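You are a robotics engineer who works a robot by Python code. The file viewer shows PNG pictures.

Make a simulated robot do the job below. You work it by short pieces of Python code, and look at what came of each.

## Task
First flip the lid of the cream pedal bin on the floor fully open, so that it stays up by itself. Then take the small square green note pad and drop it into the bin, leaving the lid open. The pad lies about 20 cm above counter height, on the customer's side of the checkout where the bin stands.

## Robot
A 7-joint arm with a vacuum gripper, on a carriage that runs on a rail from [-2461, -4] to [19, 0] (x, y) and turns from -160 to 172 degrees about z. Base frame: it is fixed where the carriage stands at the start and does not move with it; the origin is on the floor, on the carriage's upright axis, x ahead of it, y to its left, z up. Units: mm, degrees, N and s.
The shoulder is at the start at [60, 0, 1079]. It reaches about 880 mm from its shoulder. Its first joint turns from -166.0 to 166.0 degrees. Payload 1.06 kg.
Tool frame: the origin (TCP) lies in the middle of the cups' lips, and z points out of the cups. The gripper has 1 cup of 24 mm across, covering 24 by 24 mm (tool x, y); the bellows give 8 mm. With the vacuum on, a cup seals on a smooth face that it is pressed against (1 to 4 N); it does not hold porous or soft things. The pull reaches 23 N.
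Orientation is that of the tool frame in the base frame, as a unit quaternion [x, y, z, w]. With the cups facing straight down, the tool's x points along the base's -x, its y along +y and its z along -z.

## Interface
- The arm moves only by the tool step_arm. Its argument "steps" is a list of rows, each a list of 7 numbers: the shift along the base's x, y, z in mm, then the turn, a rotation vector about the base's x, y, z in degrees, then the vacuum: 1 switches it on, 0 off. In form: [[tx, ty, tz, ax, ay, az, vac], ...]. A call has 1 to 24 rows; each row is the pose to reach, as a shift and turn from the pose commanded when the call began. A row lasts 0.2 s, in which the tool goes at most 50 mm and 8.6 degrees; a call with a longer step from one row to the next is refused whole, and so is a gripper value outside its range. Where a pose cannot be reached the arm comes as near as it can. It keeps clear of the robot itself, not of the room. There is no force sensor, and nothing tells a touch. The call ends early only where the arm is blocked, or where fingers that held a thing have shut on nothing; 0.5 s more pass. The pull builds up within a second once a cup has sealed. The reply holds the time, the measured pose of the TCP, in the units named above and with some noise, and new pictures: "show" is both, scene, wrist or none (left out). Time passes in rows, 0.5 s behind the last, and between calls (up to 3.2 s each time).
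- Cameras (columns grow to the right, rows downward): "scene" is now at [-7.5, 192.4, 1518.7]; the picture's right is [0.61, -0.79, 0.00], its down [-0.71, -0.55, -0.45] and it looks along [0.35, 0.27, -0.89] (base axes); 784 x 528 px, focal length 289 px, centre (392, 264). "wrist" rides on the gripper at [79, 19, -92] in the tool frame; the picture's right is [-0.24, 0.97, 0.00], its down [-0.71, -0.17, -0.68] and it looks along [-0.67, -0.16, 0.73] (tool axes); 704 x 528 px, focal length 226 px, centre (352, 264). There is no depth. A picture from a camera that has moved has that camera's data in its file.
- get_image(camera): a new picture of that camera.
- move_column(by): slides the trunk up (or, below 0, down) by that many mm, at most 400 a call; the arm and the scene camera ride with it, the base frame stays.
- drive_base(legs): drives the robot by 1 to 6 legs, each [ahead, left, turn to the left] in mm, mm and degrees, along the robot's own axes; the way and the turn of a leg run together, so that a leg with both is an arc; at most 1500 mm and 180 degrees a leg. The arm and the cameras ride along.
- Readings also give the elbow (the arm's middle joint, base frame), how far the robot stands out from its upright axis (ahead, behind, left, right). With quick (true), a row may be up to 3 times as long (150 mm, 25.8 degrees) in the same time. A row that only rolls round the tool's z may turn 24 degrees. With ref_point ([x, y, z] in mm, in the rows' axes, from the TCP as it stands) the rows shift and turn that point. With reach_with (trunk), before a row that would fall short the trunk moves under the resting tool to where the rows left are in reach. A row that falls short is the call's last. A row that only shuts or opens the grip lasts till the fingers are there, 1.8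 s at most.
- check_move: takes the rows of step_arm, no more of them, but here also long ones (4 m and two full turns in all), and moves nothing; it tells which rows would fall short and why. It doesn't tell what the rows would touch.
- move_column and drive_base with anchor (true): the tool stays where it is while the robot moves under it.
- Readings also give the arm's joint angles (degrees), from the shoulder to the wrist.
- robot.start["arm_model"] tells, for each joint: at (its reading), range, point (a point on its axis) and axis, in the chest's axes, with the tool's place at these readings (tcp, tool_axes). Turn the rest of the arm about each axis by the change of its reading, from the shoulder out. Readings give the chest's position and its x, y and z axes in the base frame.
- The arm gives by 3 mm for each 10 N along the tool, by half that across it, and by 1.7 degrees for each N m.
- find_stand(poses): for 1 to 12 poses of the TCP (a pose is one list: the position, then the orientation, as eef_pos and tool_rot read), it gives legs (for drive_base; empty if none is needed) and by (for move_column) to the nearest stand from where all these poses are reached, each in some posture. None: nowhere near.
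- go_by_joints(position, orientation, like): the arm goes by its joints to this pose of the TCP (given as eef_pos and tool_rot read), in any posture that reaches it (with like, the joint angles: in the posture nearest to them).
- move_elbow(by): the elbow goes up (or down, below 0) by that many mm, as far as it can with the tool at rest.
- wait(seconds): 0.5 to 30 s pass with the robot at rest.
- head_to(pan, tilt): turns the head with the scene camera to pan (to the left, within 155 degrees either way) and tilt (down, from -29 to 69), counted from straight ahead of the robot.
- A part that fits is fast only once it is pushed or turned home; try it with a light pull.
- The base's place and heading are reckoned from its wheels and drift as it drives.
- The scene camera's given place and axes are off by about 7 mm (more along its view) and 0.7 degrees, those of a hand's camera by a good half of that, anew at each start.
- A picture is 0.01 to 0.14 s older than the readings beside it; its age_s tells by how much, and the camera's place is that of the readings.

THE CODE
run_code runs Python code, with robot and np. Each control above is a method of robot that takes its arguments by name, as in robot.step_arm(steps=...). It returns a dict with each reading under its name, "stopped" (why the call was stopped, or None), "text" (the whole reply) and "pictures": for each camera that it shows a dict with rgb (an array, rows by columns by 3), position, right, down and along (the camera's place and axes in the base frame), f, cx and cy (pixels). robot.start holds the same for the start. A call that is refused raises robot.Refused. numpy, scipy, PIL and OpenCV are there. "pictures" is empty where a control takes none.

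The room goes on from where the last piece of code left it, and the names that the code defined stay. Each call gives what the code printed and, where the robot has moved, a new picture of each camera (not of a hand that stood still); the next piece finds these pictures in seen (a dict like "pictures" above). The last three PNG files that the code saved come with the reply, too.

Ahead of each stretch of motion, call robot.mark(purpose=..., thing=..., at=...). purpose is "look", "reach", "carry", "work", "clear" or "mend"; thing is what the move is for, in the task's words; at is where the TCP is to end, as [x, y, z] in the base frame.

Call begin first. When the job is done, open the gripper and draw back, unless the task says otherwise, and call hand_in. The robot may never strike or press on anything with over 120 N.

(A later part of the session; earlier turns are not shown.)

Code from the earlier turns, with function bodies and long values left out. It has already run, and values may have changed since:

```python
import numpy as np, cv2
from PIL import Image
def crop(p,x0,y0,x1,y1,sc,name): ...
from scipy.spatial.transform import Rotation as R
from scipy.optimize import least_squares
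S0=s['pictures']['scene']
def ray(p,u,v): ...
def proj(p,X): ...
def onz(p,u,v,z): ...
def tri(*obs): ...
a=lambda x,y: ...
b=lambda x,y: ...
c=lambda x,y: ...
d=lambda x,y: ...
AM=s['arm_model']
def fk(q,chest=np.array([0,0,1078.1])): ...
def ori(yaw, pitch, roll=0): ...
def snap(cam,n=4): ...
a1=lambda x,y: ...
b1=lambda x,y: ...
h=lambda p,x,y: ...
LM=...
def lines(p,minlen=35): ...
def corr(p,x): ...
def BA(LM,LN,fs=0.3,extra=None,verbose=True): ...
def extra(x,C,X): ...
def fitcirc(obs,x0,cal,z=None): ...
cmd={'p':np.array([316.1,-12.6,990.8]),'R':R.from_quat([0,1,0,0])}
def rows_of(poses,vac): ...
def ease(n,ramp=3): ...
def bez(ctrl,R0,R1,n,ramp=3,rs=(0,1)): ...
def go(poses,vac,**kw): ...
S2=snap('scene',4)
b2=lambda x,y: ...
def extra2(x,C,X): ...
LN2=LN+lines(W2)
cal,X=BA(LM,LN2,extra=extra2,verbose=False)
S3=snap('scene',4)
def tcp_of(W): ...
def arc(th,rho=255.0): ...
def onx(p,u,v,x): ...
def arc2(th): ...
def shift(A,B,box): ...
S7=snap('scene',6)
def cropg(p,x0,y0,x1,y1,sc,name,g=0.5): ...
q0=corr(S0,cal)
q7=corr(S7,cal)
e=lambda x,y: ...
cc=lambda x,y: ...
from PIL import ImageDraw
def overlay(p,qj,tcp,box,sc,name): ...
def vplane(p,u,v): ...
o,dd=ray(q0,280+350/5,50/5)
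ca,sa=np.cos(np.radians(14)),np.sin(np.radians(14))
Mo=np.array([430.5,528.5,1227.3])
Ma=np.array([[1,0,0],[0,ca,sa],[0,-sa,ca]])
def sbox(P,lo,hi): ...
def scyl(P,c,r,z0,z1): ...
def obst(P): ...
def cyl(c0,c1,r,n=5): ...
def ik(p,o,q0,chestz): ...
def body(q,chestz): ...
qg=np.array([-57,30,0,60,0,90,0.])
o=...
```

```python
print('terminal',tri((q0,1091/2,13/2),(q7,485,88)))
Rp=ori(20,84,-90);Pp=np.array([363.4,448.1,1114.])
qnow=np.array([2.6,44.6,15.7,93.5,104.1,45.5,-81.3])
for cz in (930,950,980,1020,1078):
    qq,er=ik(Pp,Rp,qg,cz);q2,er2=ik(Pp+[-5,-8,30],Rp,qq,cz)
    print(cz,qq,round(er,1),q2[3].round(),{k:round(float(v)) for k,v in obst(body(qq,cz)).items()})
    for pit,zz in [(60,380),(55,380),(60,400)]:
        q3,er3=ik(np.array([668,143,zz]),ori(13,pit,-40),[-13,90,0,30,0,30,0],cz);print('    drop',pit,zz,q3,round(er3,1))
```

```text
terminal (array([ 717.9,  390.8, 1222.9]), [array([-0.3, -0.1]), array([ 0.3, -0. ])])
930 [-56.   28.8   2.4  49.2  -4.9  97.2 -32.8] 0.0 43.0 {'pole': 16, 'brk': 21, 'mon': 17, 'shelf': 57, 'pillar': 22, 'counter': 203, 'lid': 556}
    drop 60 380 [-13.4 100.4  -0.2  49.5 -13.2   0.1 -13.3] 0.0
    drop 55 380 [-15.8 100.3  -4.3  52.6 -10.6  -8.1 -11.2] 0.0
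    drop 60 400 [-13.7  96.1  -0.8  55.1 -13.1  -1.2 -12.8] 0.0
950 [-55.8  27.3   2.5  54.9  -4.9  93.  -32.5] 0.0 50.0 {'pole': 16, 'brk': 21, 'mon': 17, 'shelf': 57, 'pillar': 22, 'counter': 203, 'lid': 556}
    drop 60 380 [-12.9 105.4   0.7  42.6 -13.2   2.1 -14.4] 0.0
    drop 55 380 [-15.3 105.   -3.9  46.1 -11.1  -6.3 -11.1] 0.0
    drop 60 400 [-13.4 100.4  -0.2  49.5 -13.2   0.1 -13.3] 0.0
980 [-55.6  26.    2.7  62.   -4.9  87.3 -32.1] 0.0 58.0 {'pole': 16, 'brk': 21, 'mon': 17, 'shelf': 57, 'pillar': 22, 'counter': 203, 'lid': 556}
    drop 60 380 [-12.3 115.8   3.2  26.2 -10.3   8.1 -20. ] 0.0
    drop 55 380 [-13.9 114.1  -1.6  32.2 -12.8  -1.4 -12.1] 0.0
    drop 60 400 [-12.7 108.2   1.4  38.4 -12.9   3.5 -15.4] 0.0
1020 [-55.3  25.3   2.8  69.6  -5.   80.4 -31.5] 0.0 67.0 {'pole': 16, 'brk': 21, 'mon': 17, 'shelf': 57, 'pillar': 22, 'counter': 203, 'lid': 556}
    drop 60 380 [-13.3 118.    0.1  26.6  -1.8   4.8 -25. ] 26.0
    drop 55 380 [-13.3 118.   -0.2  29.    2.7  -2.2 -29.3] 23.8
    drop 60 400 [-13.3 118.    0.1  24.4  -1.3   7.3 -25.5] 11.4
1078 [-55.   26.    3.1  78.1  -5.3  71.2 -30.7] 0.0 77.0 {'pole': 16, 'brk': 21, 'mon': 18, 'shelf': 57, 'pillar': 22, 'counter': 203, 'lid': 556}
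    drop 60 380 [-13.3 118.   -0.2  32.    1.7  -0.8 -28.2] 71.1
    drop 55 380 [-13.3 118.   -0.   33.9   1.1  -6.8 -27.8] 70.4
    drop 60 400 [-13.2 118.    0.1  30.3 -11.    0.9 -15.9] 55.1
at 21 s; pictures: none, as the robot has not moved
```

```python
robot.mark(purpose='reach',thing='small square green note pad',at=list(map(float,Pp)))
r=robot.move_column(by=250);print(r['text'])
cmd['p']=cmd['p']+[0,0,250];CZ=928.1
S8=snap('scene',6);W8=snap('wrist',4)
def sim(poses,q,verbose=True):
    for p,o in poses:
        q,er=ik(p,o,q,CZ);ob=obst(body(q,CZ));k=min(ob,key=ob.get)
        if verbose: print(p,q.round(),round(er,1),k,round(ob[k]))
    return q
P3=np.array([332,392,1160.])
A=bez([cmd['p'],[560,180,1020],[290,220,1175],P3],cmd['R'],Rp,17,rs=(0,0.92))
sim(A,np.array(r['joint angles']))
print(robot.check_move(steps=rows_of(A+[(Pp,Rp)],0))['text'])
cropg(S8,250,200,480,400,5,'a.png',0.7)
```

```text
clock: 24.5
eef_pos: [668.4, 246.5, 862.7]
tool_rot: [0.002, 0.793, 0.528, 0.306]
joint angles: [1.4, 44.6, 14.1, 93.5, 104.8, 46.3, -81.2]
elbow: [318.8, 4.2, 1142.0]
trunk travel left (down, up): [-336.0, 254.0]
robot x, y, heading: [-0.5, 1.2, -0.0]
stands out: [681.0, 2671.0, 255.0, 219.0]
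chest position: [0.3, 0.9, 929.6]
chest axes: [[1.0, 0.0, 0.0], [0.0, 1.0, 0.0], [0.0, 0.0, 1.0]]
head pan, tilt: [30.0, 26.0]
[663.8 244.4 869. ] [ -2.  43.   9.  94. 104.  49. -79.] 0.0 counter 108
[651.8 238.2 885. ] [ -4.  39.   5.  95.  99.  50. -76.] 0.0 counter 114
[630.8 229.9 910.4] [ -6.  33.   2.  97.  91.  52. -73.] 0.0 counter 122
[604.6 222.9 938.6] [ -7.  27.  -0.  99.  80.  53. -69.] 0.0 counter 132
[576.8 218.4 965.9] [ -8.  21.  -1. 100.  70.  55. -65.] 0.0 counter 144
[547.8 216.3 992.3] [-10.  16.  -1. 100.  60.  57. -61.] 0.0 counter 157
[ 518.   216.9 1017.8] [-11.  11.  -1. 100.  51.  60. -57.] 0.0 counter 171
[ 487.6  220.  1042.4] [-13.   6.  -0. 100.  42.  63. -54.] 0.0 shelf 173
[ 457.   226.2 1066.1] [-16.   2.   1.  98.  34.  67. -51.] 0.0 shelf 157
[ 426.5  235.8 1088.8] [-19.  -1.   2.  96.  26.  72. -47.] 0.0 shelf 139
[ 396.8  249.7 1110.2] [-24.  -3.   4.  93.  19.  76. -44.] 0.0 shelf 124
[ 369.   269.2 1129.8] [-30.  -3.   5.  89.  12.  82. -41.] 0.0 pole 110
[ 345.6  295.8 1146.3] [-37.  -0.   6.  83.   5.  87. -38.] 0.0 pillar 94
[ 330.7  330.1 1157.3] [-45.   6.   6.  74.  -1.  94. -36.] 0.0 pillar 78
[ 327.8  363.6 1160.9] [-51.  12.   5.  66.  -5.  98. -35.] 0.0 pillar 70
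[ 330.3  384.4 1160.6] [-54.  16.   3.  60.  -5.  99. -34.] 0.0 pole 62
[ 332.  392. 1160.] [-55.  17.   2.  58.  -4. 100. -34.] 0.0 pole 57
every row is in reach
at 25 s; pictures: scene, wrist, a.png
```

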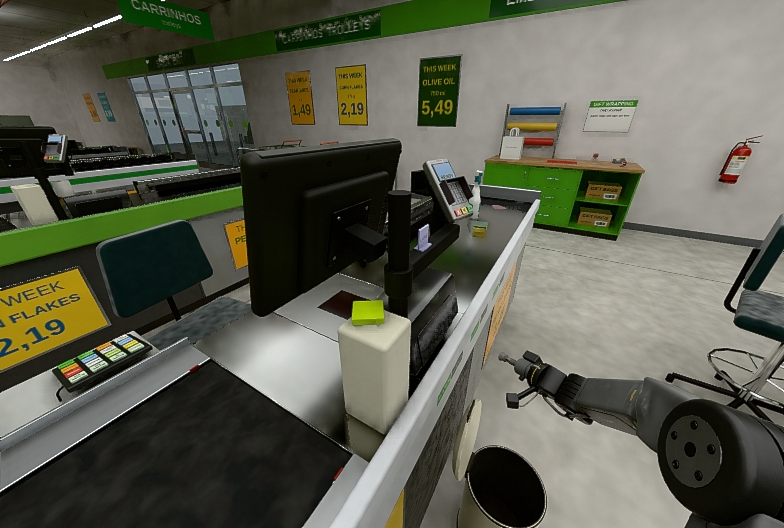

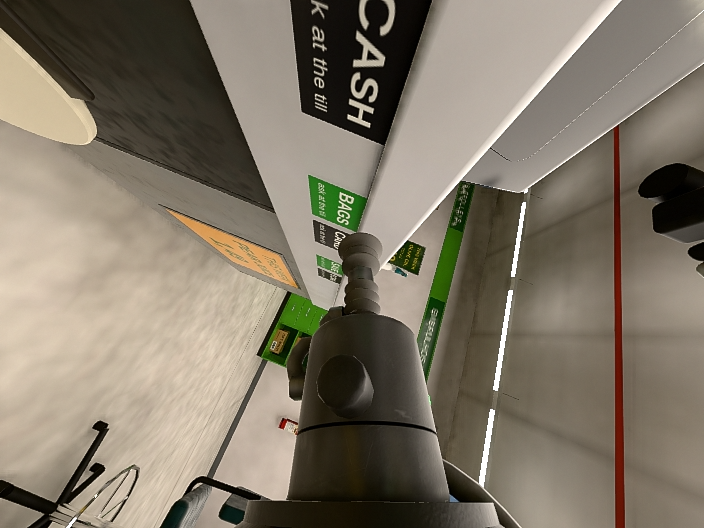

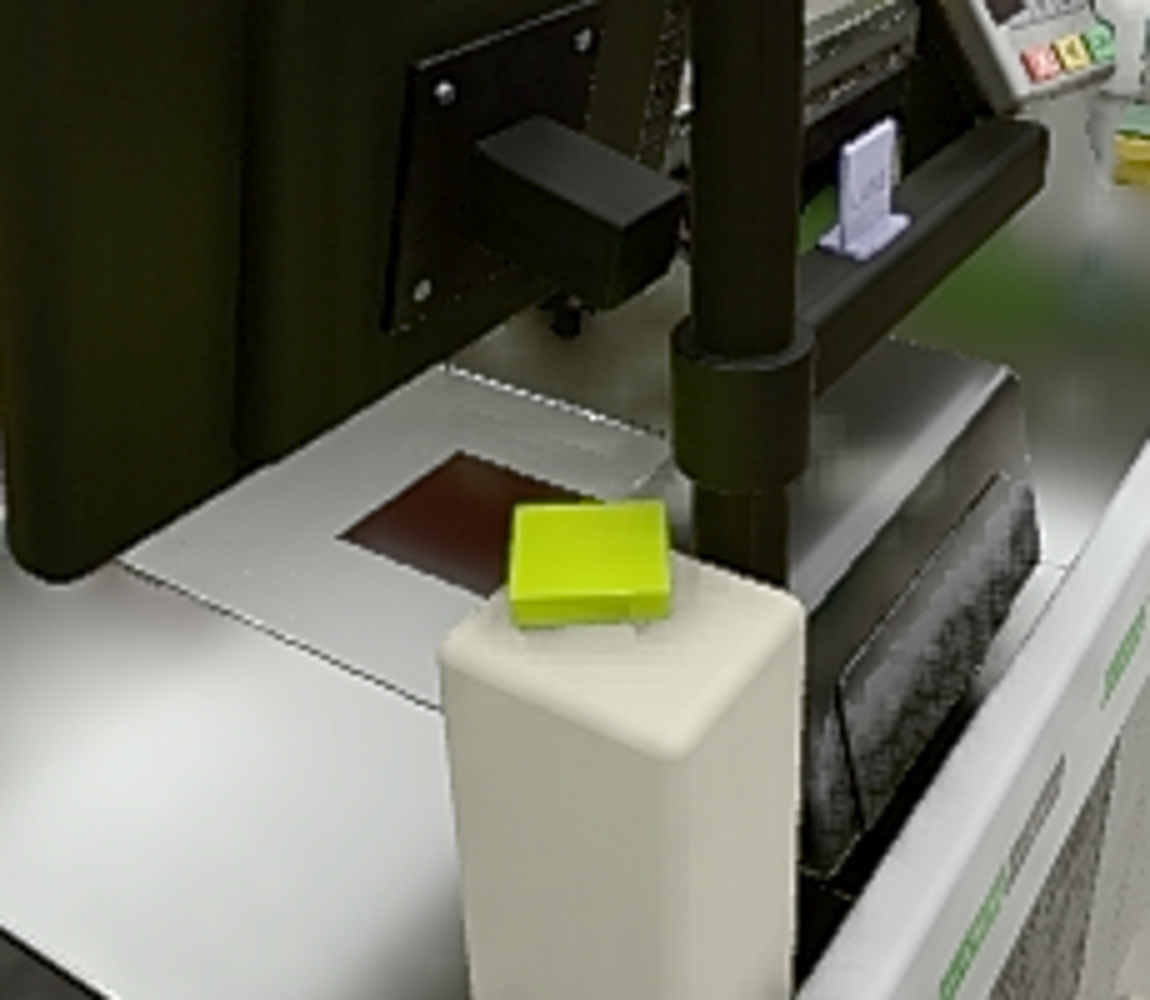

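```python
P3=np.array([333,398,1158.])
A=bez([cmd['p'],[550,200,1020],[285,250,1180],P3],cmd['R'],Rp,17,rs=(0,0.92))
qq=np.array(r['joint angles']);m=1e9
for p,o in A:
    qq,er=ik(p,o,qq,CZ);m=min(m,min(obst(body(qq,CZ)).values()))
print('min clearance',m);assert m>45
r=go(A,0)
S9=snap('scene',4);W9=snap('wrist',8)
print(tcp_of(W9)[0],obst(body(np.array(r['joint angles']),CZ)))
cropg(W9,270,200,430,340,7,'a.png',0.8)
cropg(W9,0,0,704,528,2,'b.png',0.6)
```

```text
min clearance 53.60622756816148
clock: 28.3
eef_pos: [330.4, 398.6, 1159.6]
tool_rot: [-0.705, 0.708, -0.023, 0.046]
joint angles: [-39.0, 19.7, 28.3, 57.3, -13.8, 100.8, -27.2]
elbow: [157.4, 101.1, 1229.2]
joints allow a turn about the tool's z of: [210.0, -150.0]
trunk travel left (down, up): [-336.0, 254.0]
robot x, y, heading: [-0.5, 1.2, -0.0]
stands out: [370.0, 2671.0, 446.0, 219.0]
chest position: [0.3, 0.9, 929.5]
chest axes: [[1.0, 0.0, 0.0], [0.0, 1.0, 0.0], [0.0, 0.0, 1.0]]
head pan, tilt: [30.0, 26.0]
cmd [ 333.  398. 1158.] [-0.706, 0.706, -0.022, 0.047] stopped None
[ 330.2  398.9 1159.7] {'pole': np.float64(55.11647767159306), 'brk': np.float64(69.92168795879685), 'mon': np.float64(68.66434308836516), 'shelf': np.float64(95.39662864316865), 'pillar': np.float64(65.33273873783924), 'counter': np.float64(246.33273873783924), 'lid': np.float64(598.6835569582933)}
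at 28 s; pictures: scene, wrist, a.png, b.png
```

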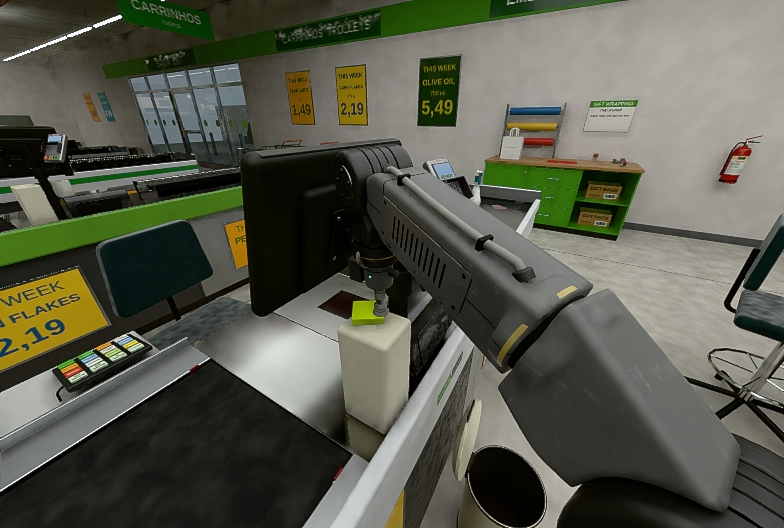

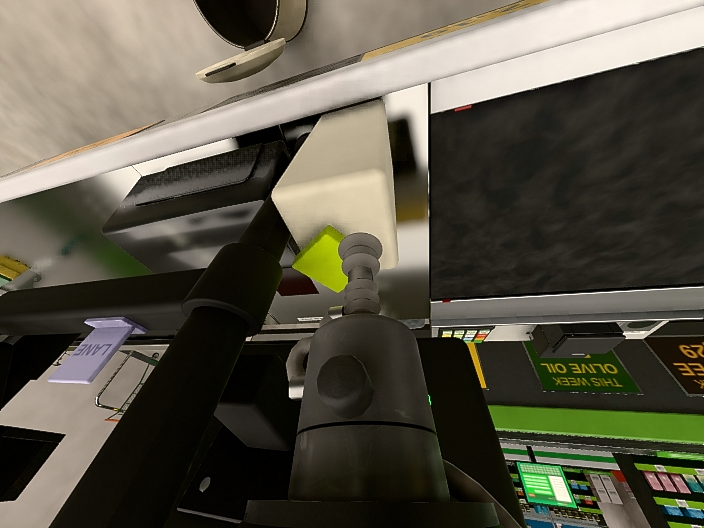

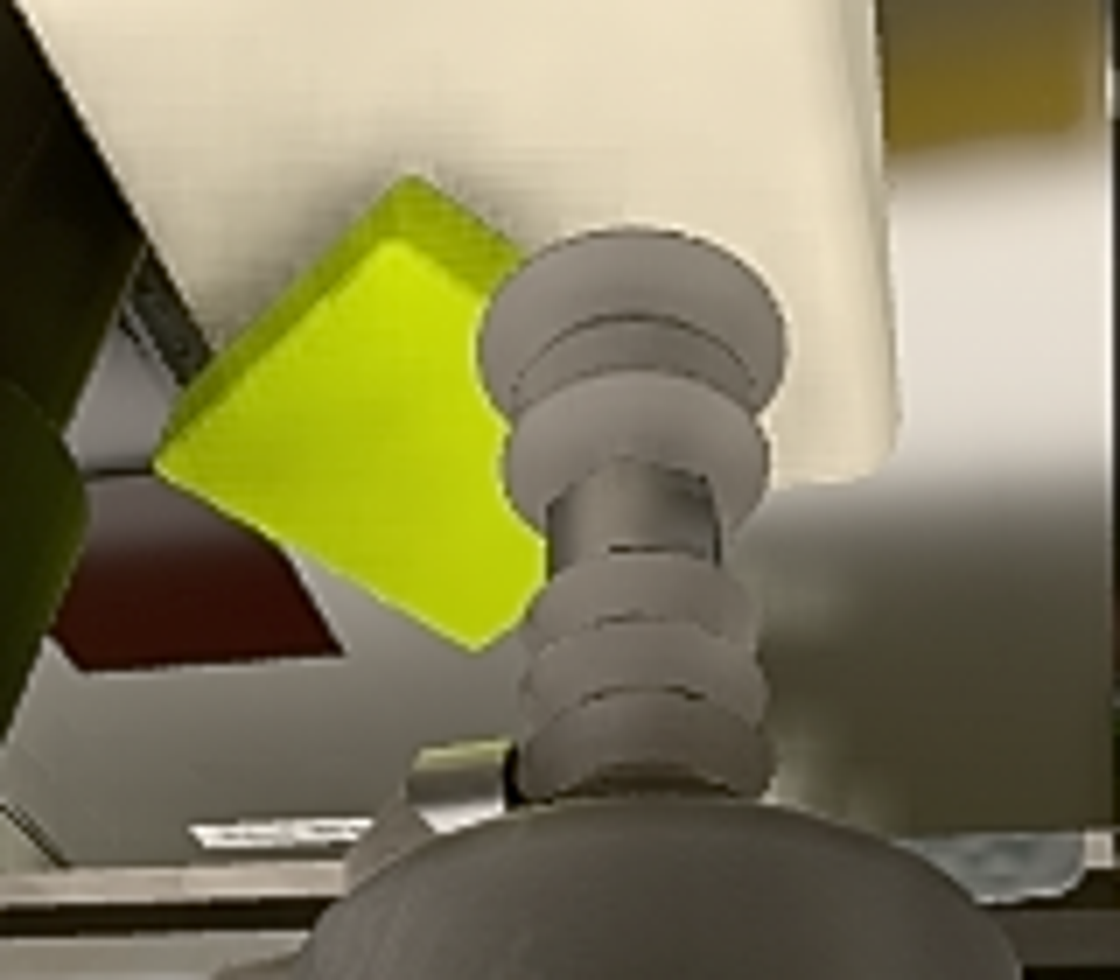

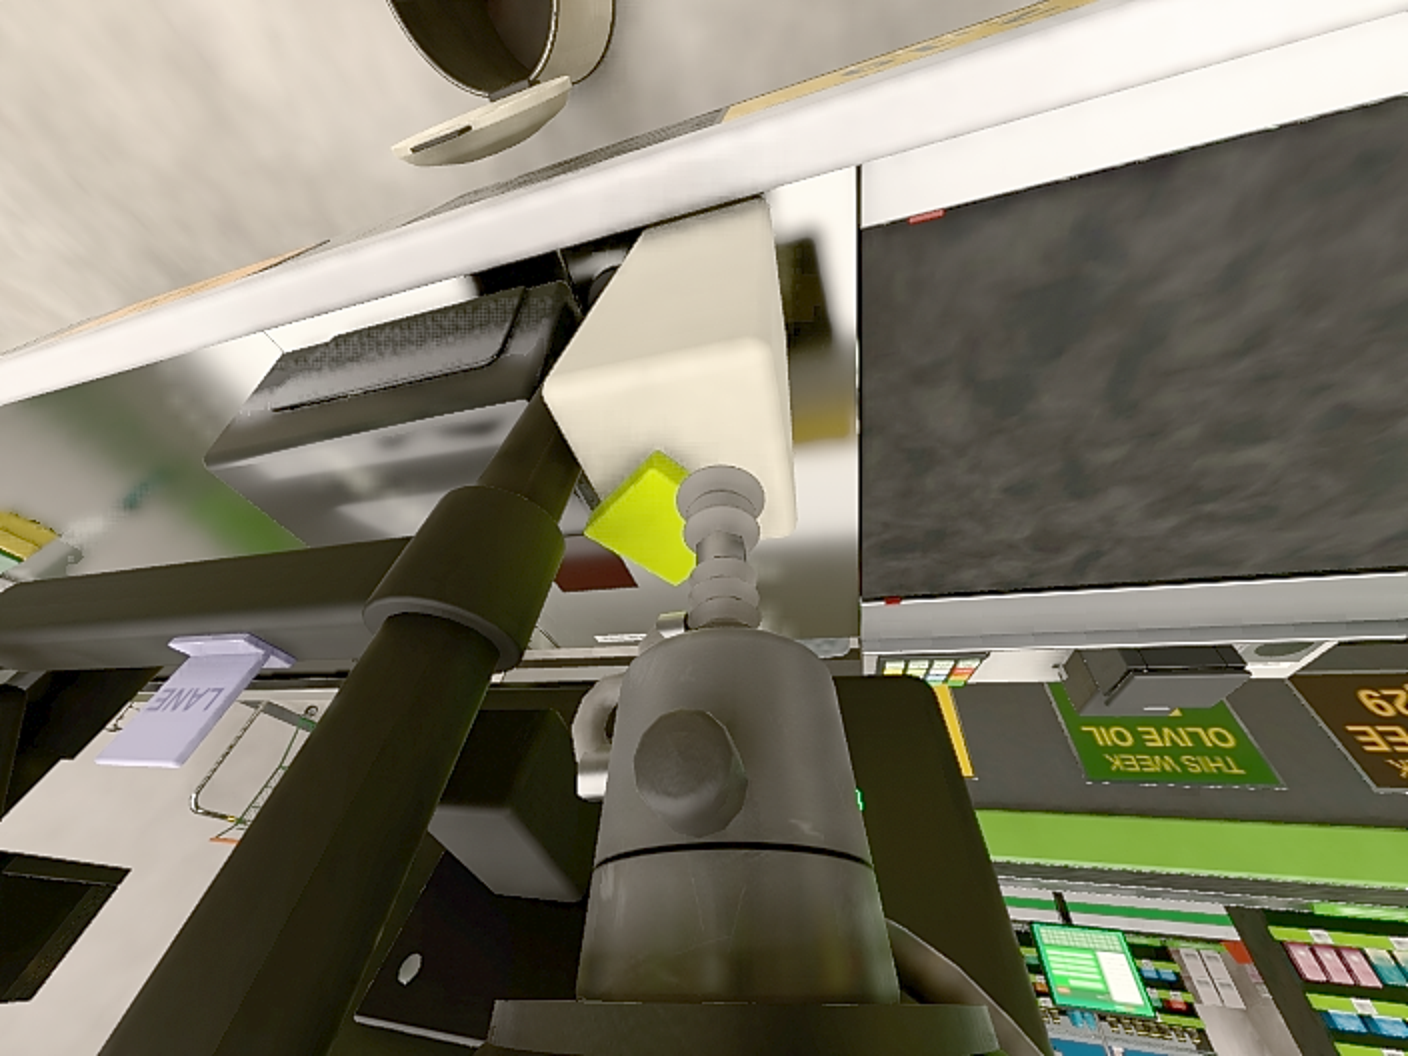

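```python
w9=lambda x,y:(W9,270+x/7,200+y/7)
e7=lambda x,y:(S7,250+x/5,y/5)
e8=lambda x,y:(S8,250+x/5,200+y/5)
LM['padNR']+= [e7(661,811),e8(672,593),w9(390,234)]
LM['padFR']+= [e7(652,781),e8(665,501),w9(148,467)]
LM['padNRb']+=[e7(661,857),e8(671,618),w9(410,170)]
LM['padFL']=[c(211,174),e7(468,781),e8(514,504),w9(478,655)]
LM['padNL']=[c(204,294),e7(450,811),e8(508,599)]
LM['scrTR']=[h(S0,833,22),e7(552,227),e8(584,40),h(W9,410,968)]
LM['brk']=[(S0,280+708/5,349/5),e8(620,229),h(W9,513,808)]
cal2,X2=BA(LM,LN2,extra=extra2,verbose=False);print(np.round(cal2,2).tolist())
for n in ('padNR','padFR','padFL','padNL','padNRb','scrTR','brk'): print(n,X2[n],[round(float(np.linalg.norm(proj(corr(p,cal2),X2[n])-[u,v])),1) for p,u,v in LM[n]])
padc=np.mean([X2[n] for n in ('padNR','padFR','padFL','padNL')],0);print('pad',padc)
q9=corr(W9,cal2)
for u,v in [(50,527),(160,527),(192,312),(248,330)]:
    o,n=vplane(q9,u,v);print('pole edge',n@(o-[430,425,0]))
def ik3(p,o,q0,j3):
    f=lambda q:(lambda T,Rm,J:np.r_[T-p,300*(R.from_matrix(Rm)*o.inv()).as_rotvec(),0.001*(q-q0),q[2]-j3])(*fk(q,np.array([0,0,CZ])))
    return least_squares(f,q0).x
q9j=np.array(r['joint angles'])
print('fk',fk(q9j,np.array([0,0,CZ]))[0])
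for j3 in (28,20,35):
  for az,tl in [(20,6),(10,6),(10,7.5),(15,7)]:
    qq=ik3(Pp,ori(az,90-tl,-90),q9j,j3);print(j3,az,tl,qq,{k:round(float(v)) for k,v in obst(body(qq,CZ)).items()})
```

```text
[-0.69, -0.88, -0.48, 3.56, 2.43, 7.98, -0.56, -0.31, -0.29, -3.99, 2.96, -3.48, 0.01, -0.22, -0.03]
padNR [ 364.6  415.5 1117.6] [0.6, 0.5, 0.0, 0.2, 0.1]
padFR [ 408.   445.8 1119. ] [0.2, 0.4, 0.5, 0.1, 0.3]
padFL [ 376.5  490.5 1119.5] [0.7, 0.6, 0.6, 0.1]
padNL [ 332.4  459.3 1118.2] [0.2, 0.1, 0.3]
padNRb [ 364.4  415.5 1106.2] [0.4, 0.6, 0.1, 0.3, 0.3]
scrTR [ 470.8  520.5 1267.2] [0.3, 0.1, 0.1, 0.1]
brk [ 408.5  462.4 1224.2] [0.6, 0.2, 0.1]
pad [ 370.3  452.8 1118.6]
pole edge 17.732419288313377
pole edge -17.580609776648515
pole edge 17.79152307534278
pole edge -18.024260579588713
fk [ 330.6  398.6 1157.4]
28 20 6 [-43.1  30.8  28.   48.6 -18.5  98.9 -26.5] {'pole': 16, 'brk': 21, 'mon': 19, 'shelf': 57, 'pillar': 22, 'counter': 203, 'lid': 556}
28 10 6 [-43.7  31.4  28.   47.5 -19.6 100.2 -26.5] {'pole': 17, 'brk': 21, 'mon': 15, 'shelf': 57, 'pillar': 22, 'counter': 203, 'lid': 556}
28 10 7.5 [-43.6  30.4  28.   49.2 -20.3  98.6 -26.2] {'pole': 18, 'brk': 24, 'mon': 16, 'shelf': 58, 'pillar': 22, 'counter': 203, 'lid': 556}
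28 15 7 [-43.3  30.3  28.   49.3 -19.5  98.4 -26.3] {'pole': 17, 'brk': 23, 'mon': 18, 'shelf': 58, 'pillar': 22, 'counter': 203, 'lid': 556}
20 20 6 [-47.   29.9  20.   48.6 -14.1  98.4 -28.5] {'pole': 16, 'brk': 21, 'mon': 18, 'shelf': 57, 'pillar': 22, 'counter': 203, 'lid': 556}
20 10 6 [-47.5  30.6  20.   47.5 -15.1  99.6 -28.5] {'pole': 17, 'brk': 21, 'mon': 15, 'shelf': 57, 'pillar': 22, 'counter': 203, 'lid': 556}
20 10 7.5 [-47.5  29.5  20.   49.2 -16.   98.  -28.2] {'pole': 18, 'brk': 24, 'mon': 16, 'shelf': 58, 'pillar': 22, 'counter': 203, 'lid': 556}
20 15 7 [-47.2  29.5  20.   49.3 -15.1  97.8 -28.3] {'pole': 17, 'brk': 23, 'mon': 17, 'shelf': 58, 'pillar': 22, 'counter': 203, 'lid': 556}
35 20 6 [-39.8  31.8  35.   48.6 -22.5  99.6 -24.8] {'pole': 16, 'brk': 21, 'mon': 19, 'shelf': 57, 'pillar': 22, 'counter': 203, 'lid': 556}
35 10 6 [-40.5  32.5  35.   47.5 -23.6 100.9 -24.7] {'pole': 17, 'brk': 21, 'mon': 16, 'shelf': 57, 'pillar': 22, 'counter': 203, 'lid': 556}
35 10 7.5 [-40.3  31.5  35.   49.2 -24.3  99.3 -24.4] {'pole': 18, 'brk': 24, 'mon': 17, 'shelf': 58, 'pillar': 22, 'counter': 203, 'lid': 556}
35 15 7 [-40.   31.4  35.   49.3 -23.4  99.1 -24.5] {'pole': 17, 'brk': 23, 'mon': 19, 'shelf': 58, 'pillar': 22, 'counter': 203, 'lid': 556}
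at 28 s; pictures: none, as the robot has not moved
```

```python
P4=np.array([366,450,1112.8]);tz=Rp.apply([0,0,1])
A=bez([cmd['p'],[350,435,1156],P4-38*tz,P4-16*tz],Rp,Rp,6,ramp=2)+[(P4-9*tz,Rp),(P4-3.5*tz,Rp),(P4,Rp)]
rows=rows_of(A,0);rows[-1][6]=1.0
robot.mark(purpose='reach',thing='small square green note pad',at=list(map(float,P4)))
r=robot.step_arm(steps=rows);print(r['text']);cmd['p']=P4
S10=snap('scene',4);W10=snap('wrist',6)
print(tcp_of(W10)[0])
cropg(W10,270,170,450,340,6,'a.png',0.9)
cropg(S10,310,240,430,350,8,'b.png',0.6)
```

```text
clock: 30.5
eef_pos: [365.2, 448.6, 1115.2]
tool_rot: [-0.706, 0.707, -0.022, 0.047]
joint angles: [-43.6, 31.5, 27.2, 47.3, -18.4, 99.4, -27.0]
elbow: [191.6, 150.4, 1195.2]
joints allow a turn about the tool's z of: [210.0, -150.0]
trunk travel left (down, up): [-336.0, 254.0]
robot x, y, heading: [-0.5, 1.2, -0.0]
stands out: [406.0, 2671.0, 496.0, 218.0]
chest position: [0.3, 0.9, 929.6]
chest axes: [[1.0, 0.0, 0.0], [0.0, 1.0, 0.0], [0.0, 0.0, 1.0]]
head pan, tilt: [30.0, 26.0]
[ 366.9  449.4 1117.3]
at 31 s; pictures: scene, wrist, a.png, b.png
```

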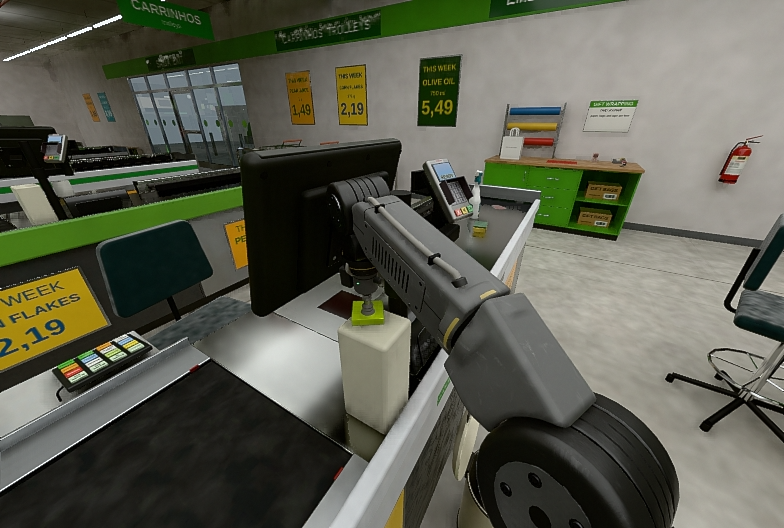

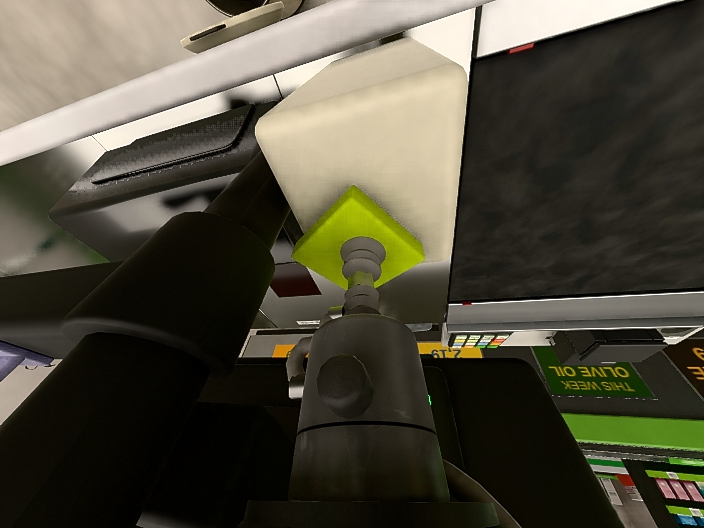

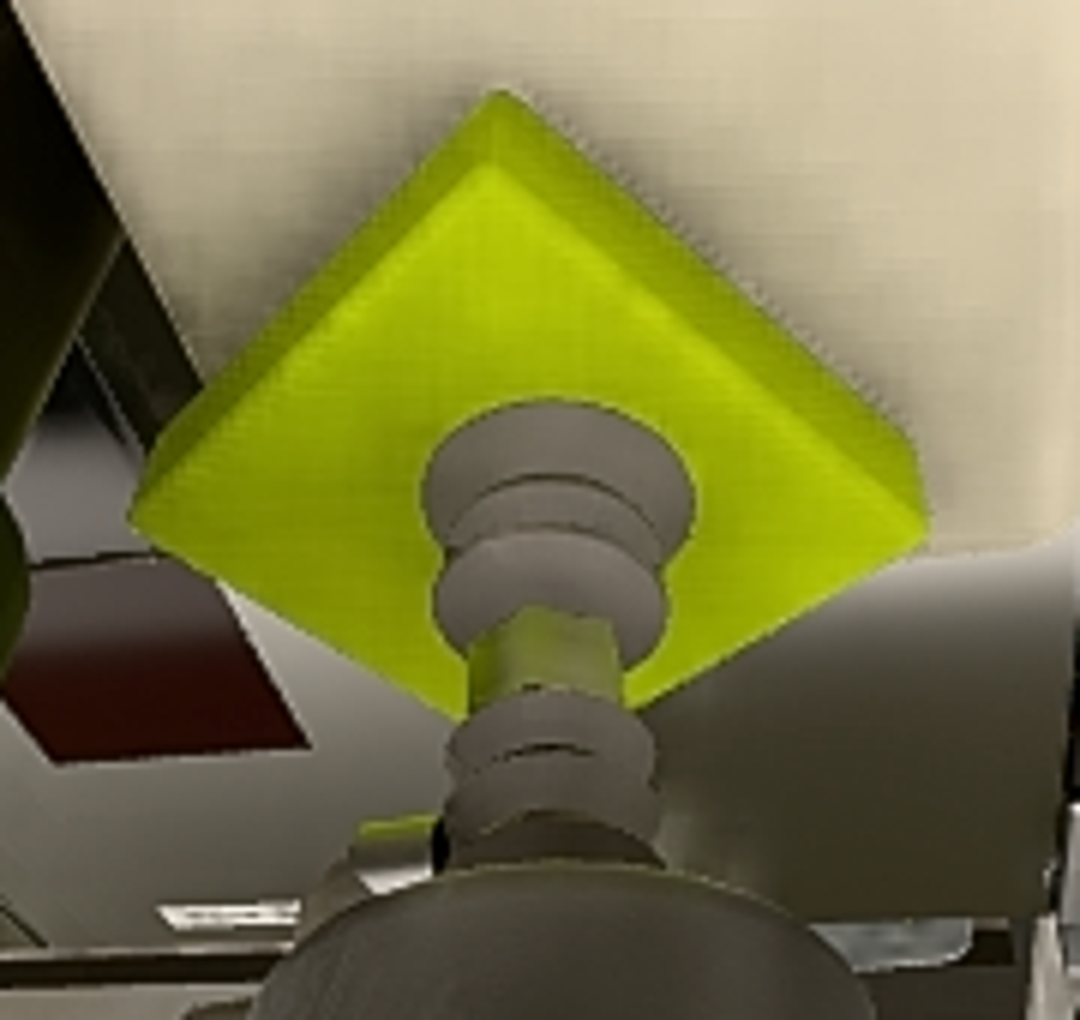

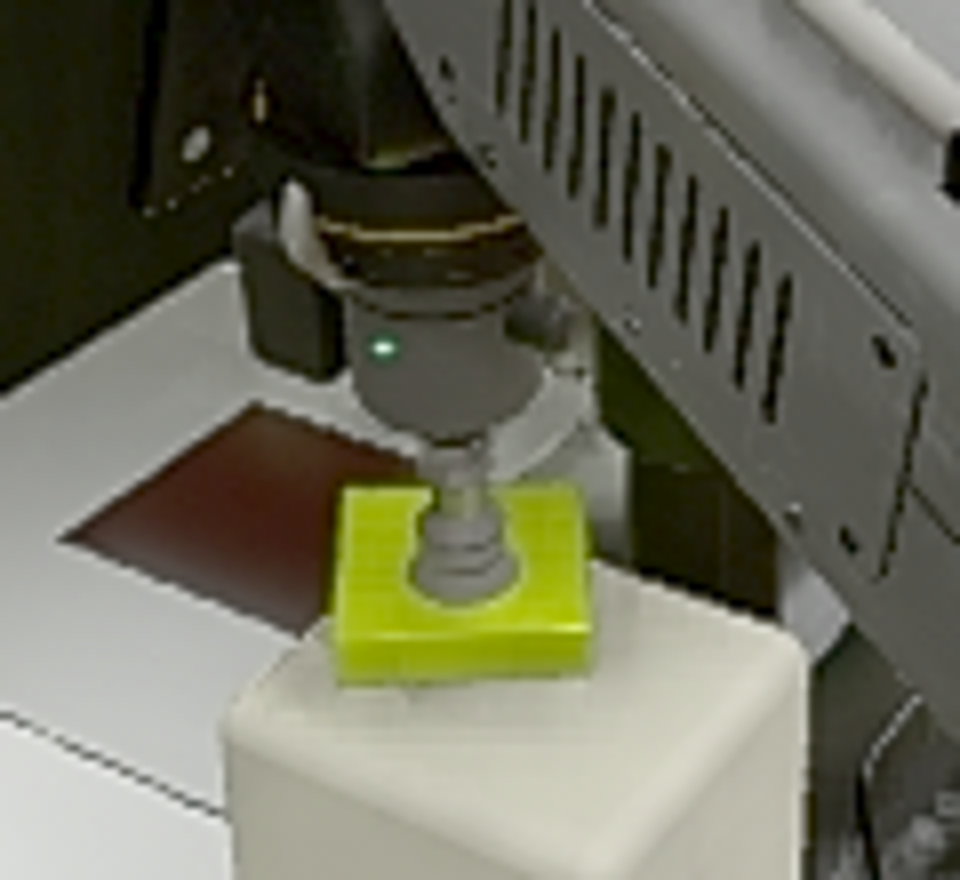

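```python
P5=np.array([352,434,1152.])
A=[(P4-0.5*tz,Rp),(P4-4*tz,Rp),(P4-12*tz,Rp),(P4-23*tz+[-1,-1,0],Rp),(np.array([357,441,1147.]),Rp),(P5,Rp)]
Pd=np.array([672,145,372.])
robot.mark(purpose='carry',thing='small square green note pad',at=list(map(float,Pd)))
r=go(A,1)
S11=snap('scene',2);W11=snap('wrist',2)
cropg(S11,310,240,430,350,8,'b.png',0.6)
for pit,roll in [(66,-60),(66,-45),(60,-45)]:
    Rd=ori(13,pit,roll);print(pit,roll,Rd.apply([79,19,-92]),ik(Pd,Rd,[-13,90,0,30,0,30,0],CZ))
Rd=ori(13,66,-45)
A=bez([P5,[270,320,1205],[400,120,1150],[620,120,800],Pd],Rp,Rd,24,ramp=3,rs=(0.12,0.9))
print(max(np.linalg.norm(A[i+1][0]-A[i][0]) for i in range(23)))
sim(A,np.array(r['joint angles']))
```

```text
clock: 32.1
eef_pos: [352.7, 433.4, 1152.7]
tool_rot: [0.706, -0.706, 0.024, -0.048]
joint angles: [-44.3, 29.6, 27.3, 43.4, -18.2, 104.9, -27.5]
elbow: [185.1, 145.4, 1200.7]
joints allow a turn about the tool's z of: [210.0, -150.0]
trunk travel left (down, up): [-336.0, 254.0]
robot x, y, heading: [-0.5, 1.2, -0.0]
stands out: [393.0, 2671.0, 480.0, 218.0]
chest position: [0.2, 0.8, 929.5]
chest axes: [[1.0, 0.0, 0.0001], [0.0, 1.0, 0.0001], [-0.0001, -0.0001, 1.0]]
head pan, tilt: [30.0, 26.0]
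cmd [ 352.  434. 1152.] [-0.706, 0.706, -0.022, 0.047] stopped None
66 -60 [-86.7 -66.   56.5] (array([-10.9, 104.4,   6. ,  39.2, -17.4,  12.8, -35.6]), np.float64(0.0022205046196007374))
66 -45 [-99.3 -49.3  52.7] (array([-11.7, 104.3,   4. ,  39.2, -12. ,  12.6, -23.9]), np.float64(0.0015904101789429924))
60 -45 [-104.1  -50.5   41.1] (array([-13.1, 102.7,   0.6,  45.5, -15.6,   1.9, -16.8]), np.float64(0.0017521408158472764))
49.35904449910361
[ 346.9  426.3 1155.4] [-49.  26.  17.  46. -12. 104. -30.] 0.0 pole 35
[ 336.2  403.4 1162.6] [-51.  20.  10.  54.  -8. 102. -32.] 0.0 pole 49
[ 329.6  361.7 1167.1] [-50.  12.   6.  64.  -5.  99. -35.] 0.0 pole 75
[ 337.6  314.1 1158.4] [-48.   5.   2.  74.  -3.  95. -40.] 0.0 pillar 87
[ 356.3  273.7 1137.5] [-45.   0.  -1.  83.  -3.  90. -43.] 0.0 pole 102
[ 379.7  241.4 1108.6] [-41.  -2.  -2.  91.  -2.  83. -46.] 0.0 pillar 107
[ 404.8  215.8 1074.7] [-36.  -2.  -3.  97.  -2.  76. -49.] 0.0 pillar 118
[ 430.2  195.6 1037.5] [-32.  -0.  -4. 101.  -1.  69. -51.] 0.0 pillar 137
[455.  179.6 998. ] [-28.   2.  -4. 105.  -0.  61. -52.] 0.0 pillar 159
[479.  167.  956.8] [-25.   6.  -3. 107.   1.  54. -53.] 0.0 counter 162
[502.  157.1 914.2] [-22.  11.  -3. 108.   2.  47. -53.] 0.0 counter 152
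[523.8 149.6 870.6] [-19.  17.  -2. 109.   3.  39. -53.] 0.0 counter 153
[544.4 144.  826.1] [-18.  23.  -2. 108.   4.  33. -52.] 0.0 counter 159
[563.7 139.9 780.9] [-16.  30.  -1. 106.   5.  27. -52.] 0.0 counter 164
[581.7 137.3 735. ] [-15.  37.  -1. 104.   6.  21. -51.] 0.0 counter 167
[598.4 135.8 688.5] [-14.  45.  -1. 100.   7.  16. -50.] 0.0 lid 151
[613.7 135.4 641.6] [-14.  52.  -1.  96.   8.  12. -48.] 0.0 lid 127
[627.6 135.8 594.3] [-14.  60.  -1.  90.   9.   9. -47.] 0.0 lid 103
[640.  136.9 546.5] [-14.  68.  -1.  83.  10.   6. -46.] 0.0 lid 96
[651.  138.6 498.4] [-14.  77.  -1.  75.  12.   5. -44.] 0.0 lid 96
[660.3 140.8 450. ] [-14.  86.  -2.  65.  12.   6. -42.] 0.0 lid 94
[667.2 143.  407.8] [-15.  95.  -3.  53.  12.   8. -41.] 0.0 lid 92
[670.8 144.4 381.8] [-15. 101.  -4.  44.  12.  11. -39.] 0.0 lid 90
[672. 145. 372.] [-15. 104.  -4.  39.  11.  13. -38.] 0.0 lid 90
at 32 s; pictures: scene, wrist, b.png
```

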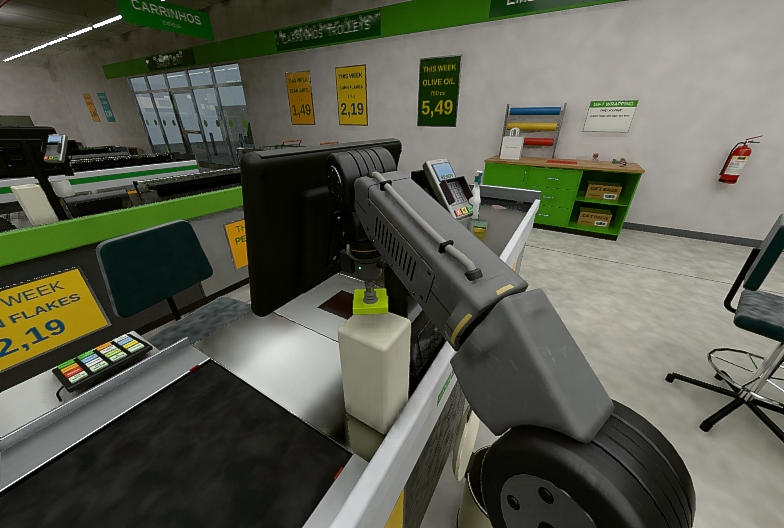

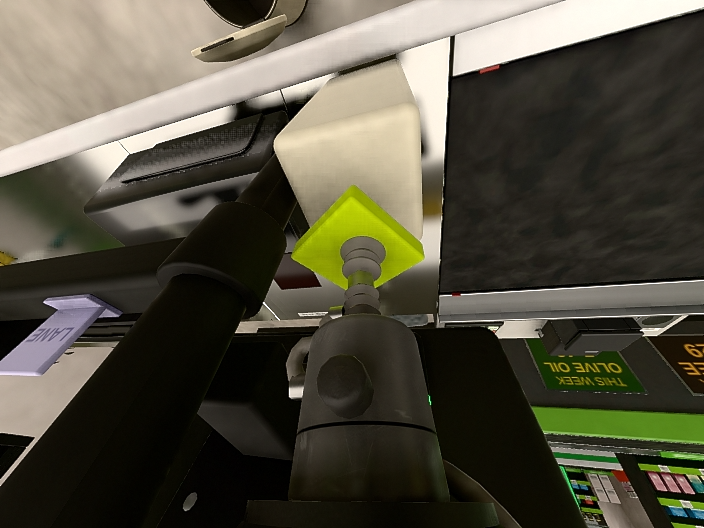

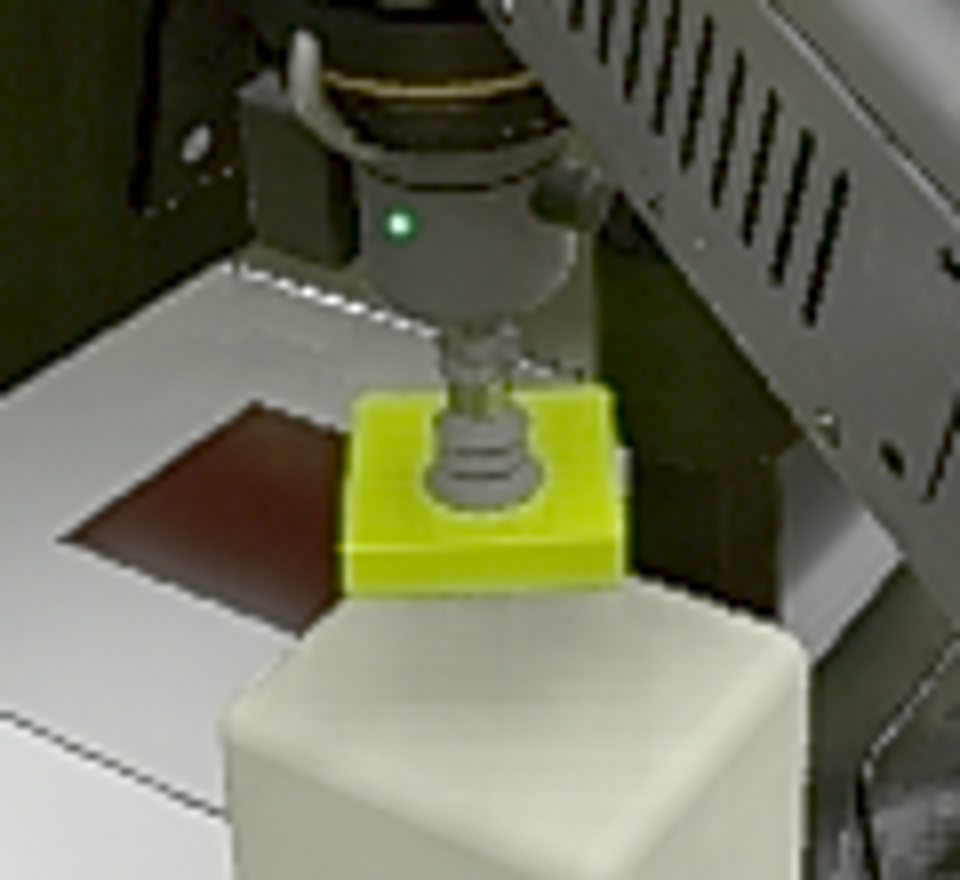

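```python
ck=robot.check_move(steps=rows_of(A,1))['text'];print(ck)
assert 'every row is in reach' in ck
r=go(A,1)
S12=snap('scene',3);W12=snap('wrist',3)
cropg(W12,0,0,704,528,2,'a.png',0.55)
```

```text
every row is in reach
clock: 37.3
eef_pos: [673.0, 145.3, 372.4]
tool_rot: [-0.375, 0.903, -0.034, 0.206]
joint angles: [-13.5, 104.9, -0.3, 38.1, 0.4, 12.9, -31.7]
elbow: [361.3, 73.7, 808.6]
joints allow a turn about the tool's z of: [240.0, -170.0]
trunk travel left (down, up): [-336.0, 254.0]
robot x, y, heading: [-0.5, 1.2, -0.0]
stands out: [688.0, 2671.0, 245.0, 219.0]
chest position: [0.3, 0.9, 929.6]
chest axes: [[1.0, 0.0, 0.0], [0.0, 1.0, 0.0], [0.0, 0.0, 1.0]]
head pan, tilt: [30.0, 26.0]
cmd [672. 145. 372.] [-0.374, 0.904, -0.034, 0.205] stopped None
at 37 s; pictures: scene, wrist, a.png
```

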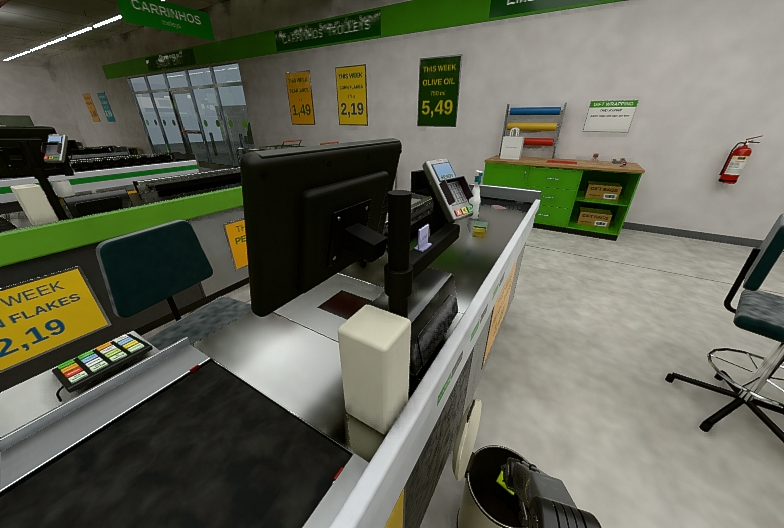

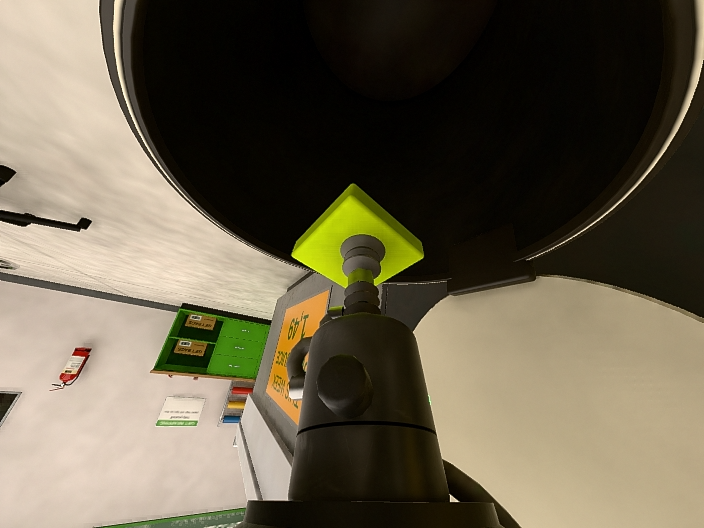

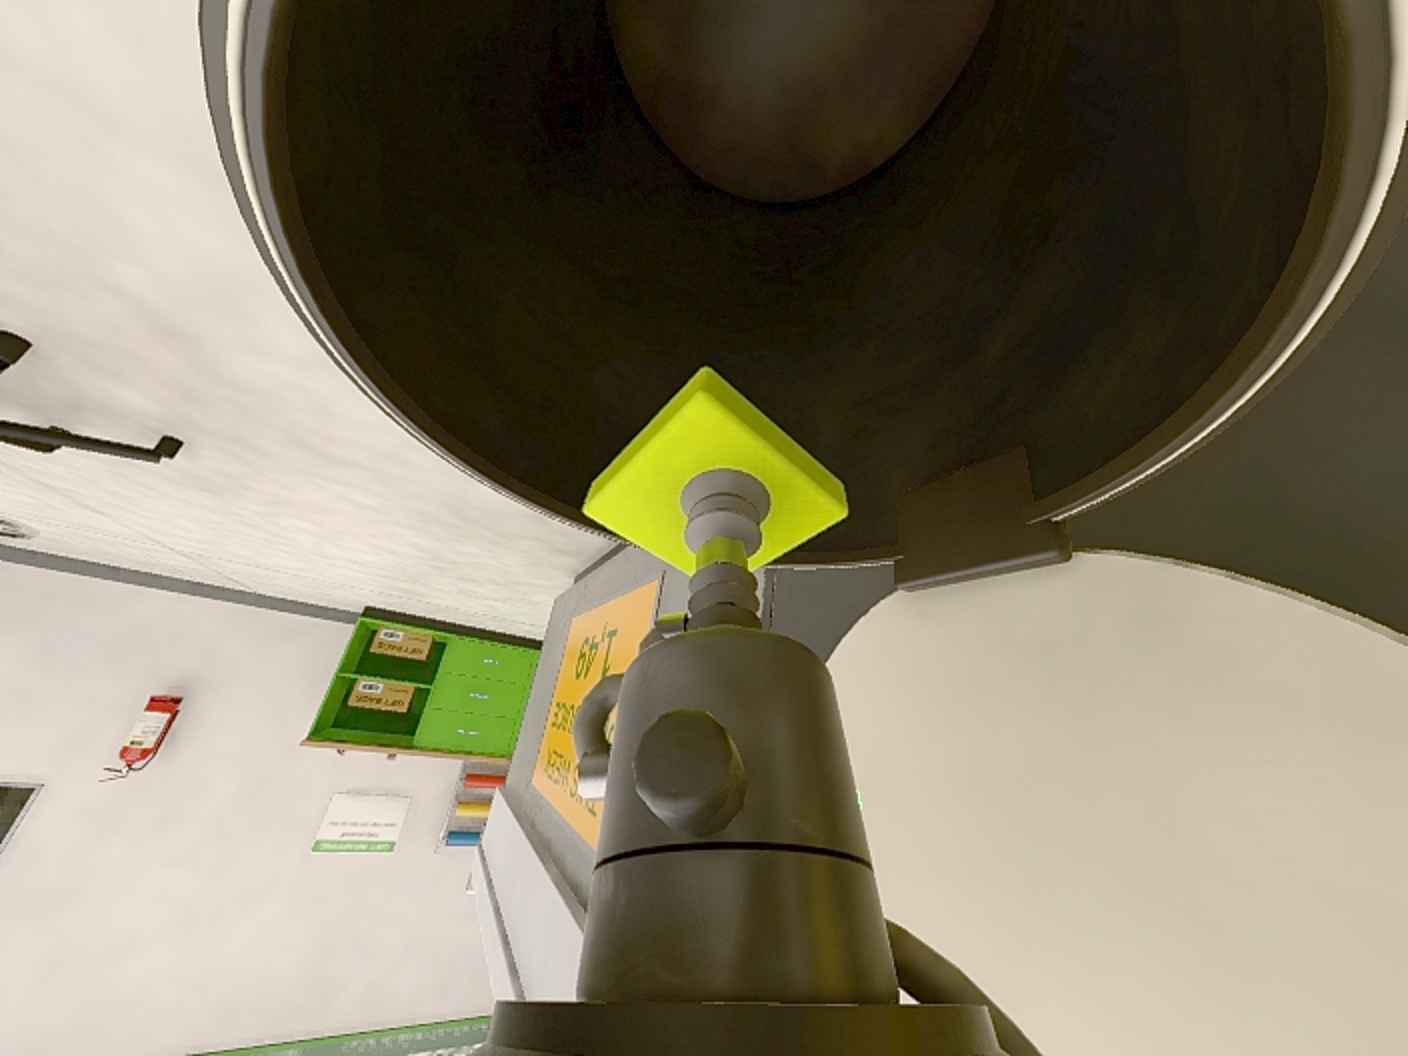

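```python
robot.mark(purpose='clear',thing='small square green note pad',at=list(map(float,Pd)))
r=go([(Pd,Rd)],0)
W13=snap('wrist',3)
cropg(W13,200,0,600,300,3,'a.png',0.55)
```

```text
clock: 38.0
eef_pos: [673.1, 145.3, 372.3]
tool_rot: [-0.375, 0.903, -0.034, 0.206]
joint angles: [-13.5, 104.9, -0.3, 38.1, 0.4, 12.9, -31.7]
elbow: [361.3, 73.7, 808.6]
joints allow a turn about the tool's z of: [240.0, -170.0]
trunk travel left (down, up): [-336.0, 254.0]
robot x, y, heading: [-0.5, 1.2, -0.0]
stands out: [688.0, 2671.0, 245.0, 218.0]
chest position: [0.3, 0.9, 929.5]
chest axes: [[1.0, 0.0, 0.0], [0.0, 1.0, 0.0], [0.0, 0.0, 1.0]]
head pan, tilt: [30.0, 26.0]
cmd [672. 145. 372.] [-0.374, 0.904, -0.034, 0.205] stopped None
at 38 s; pictures: scene, wrist, a.png
```

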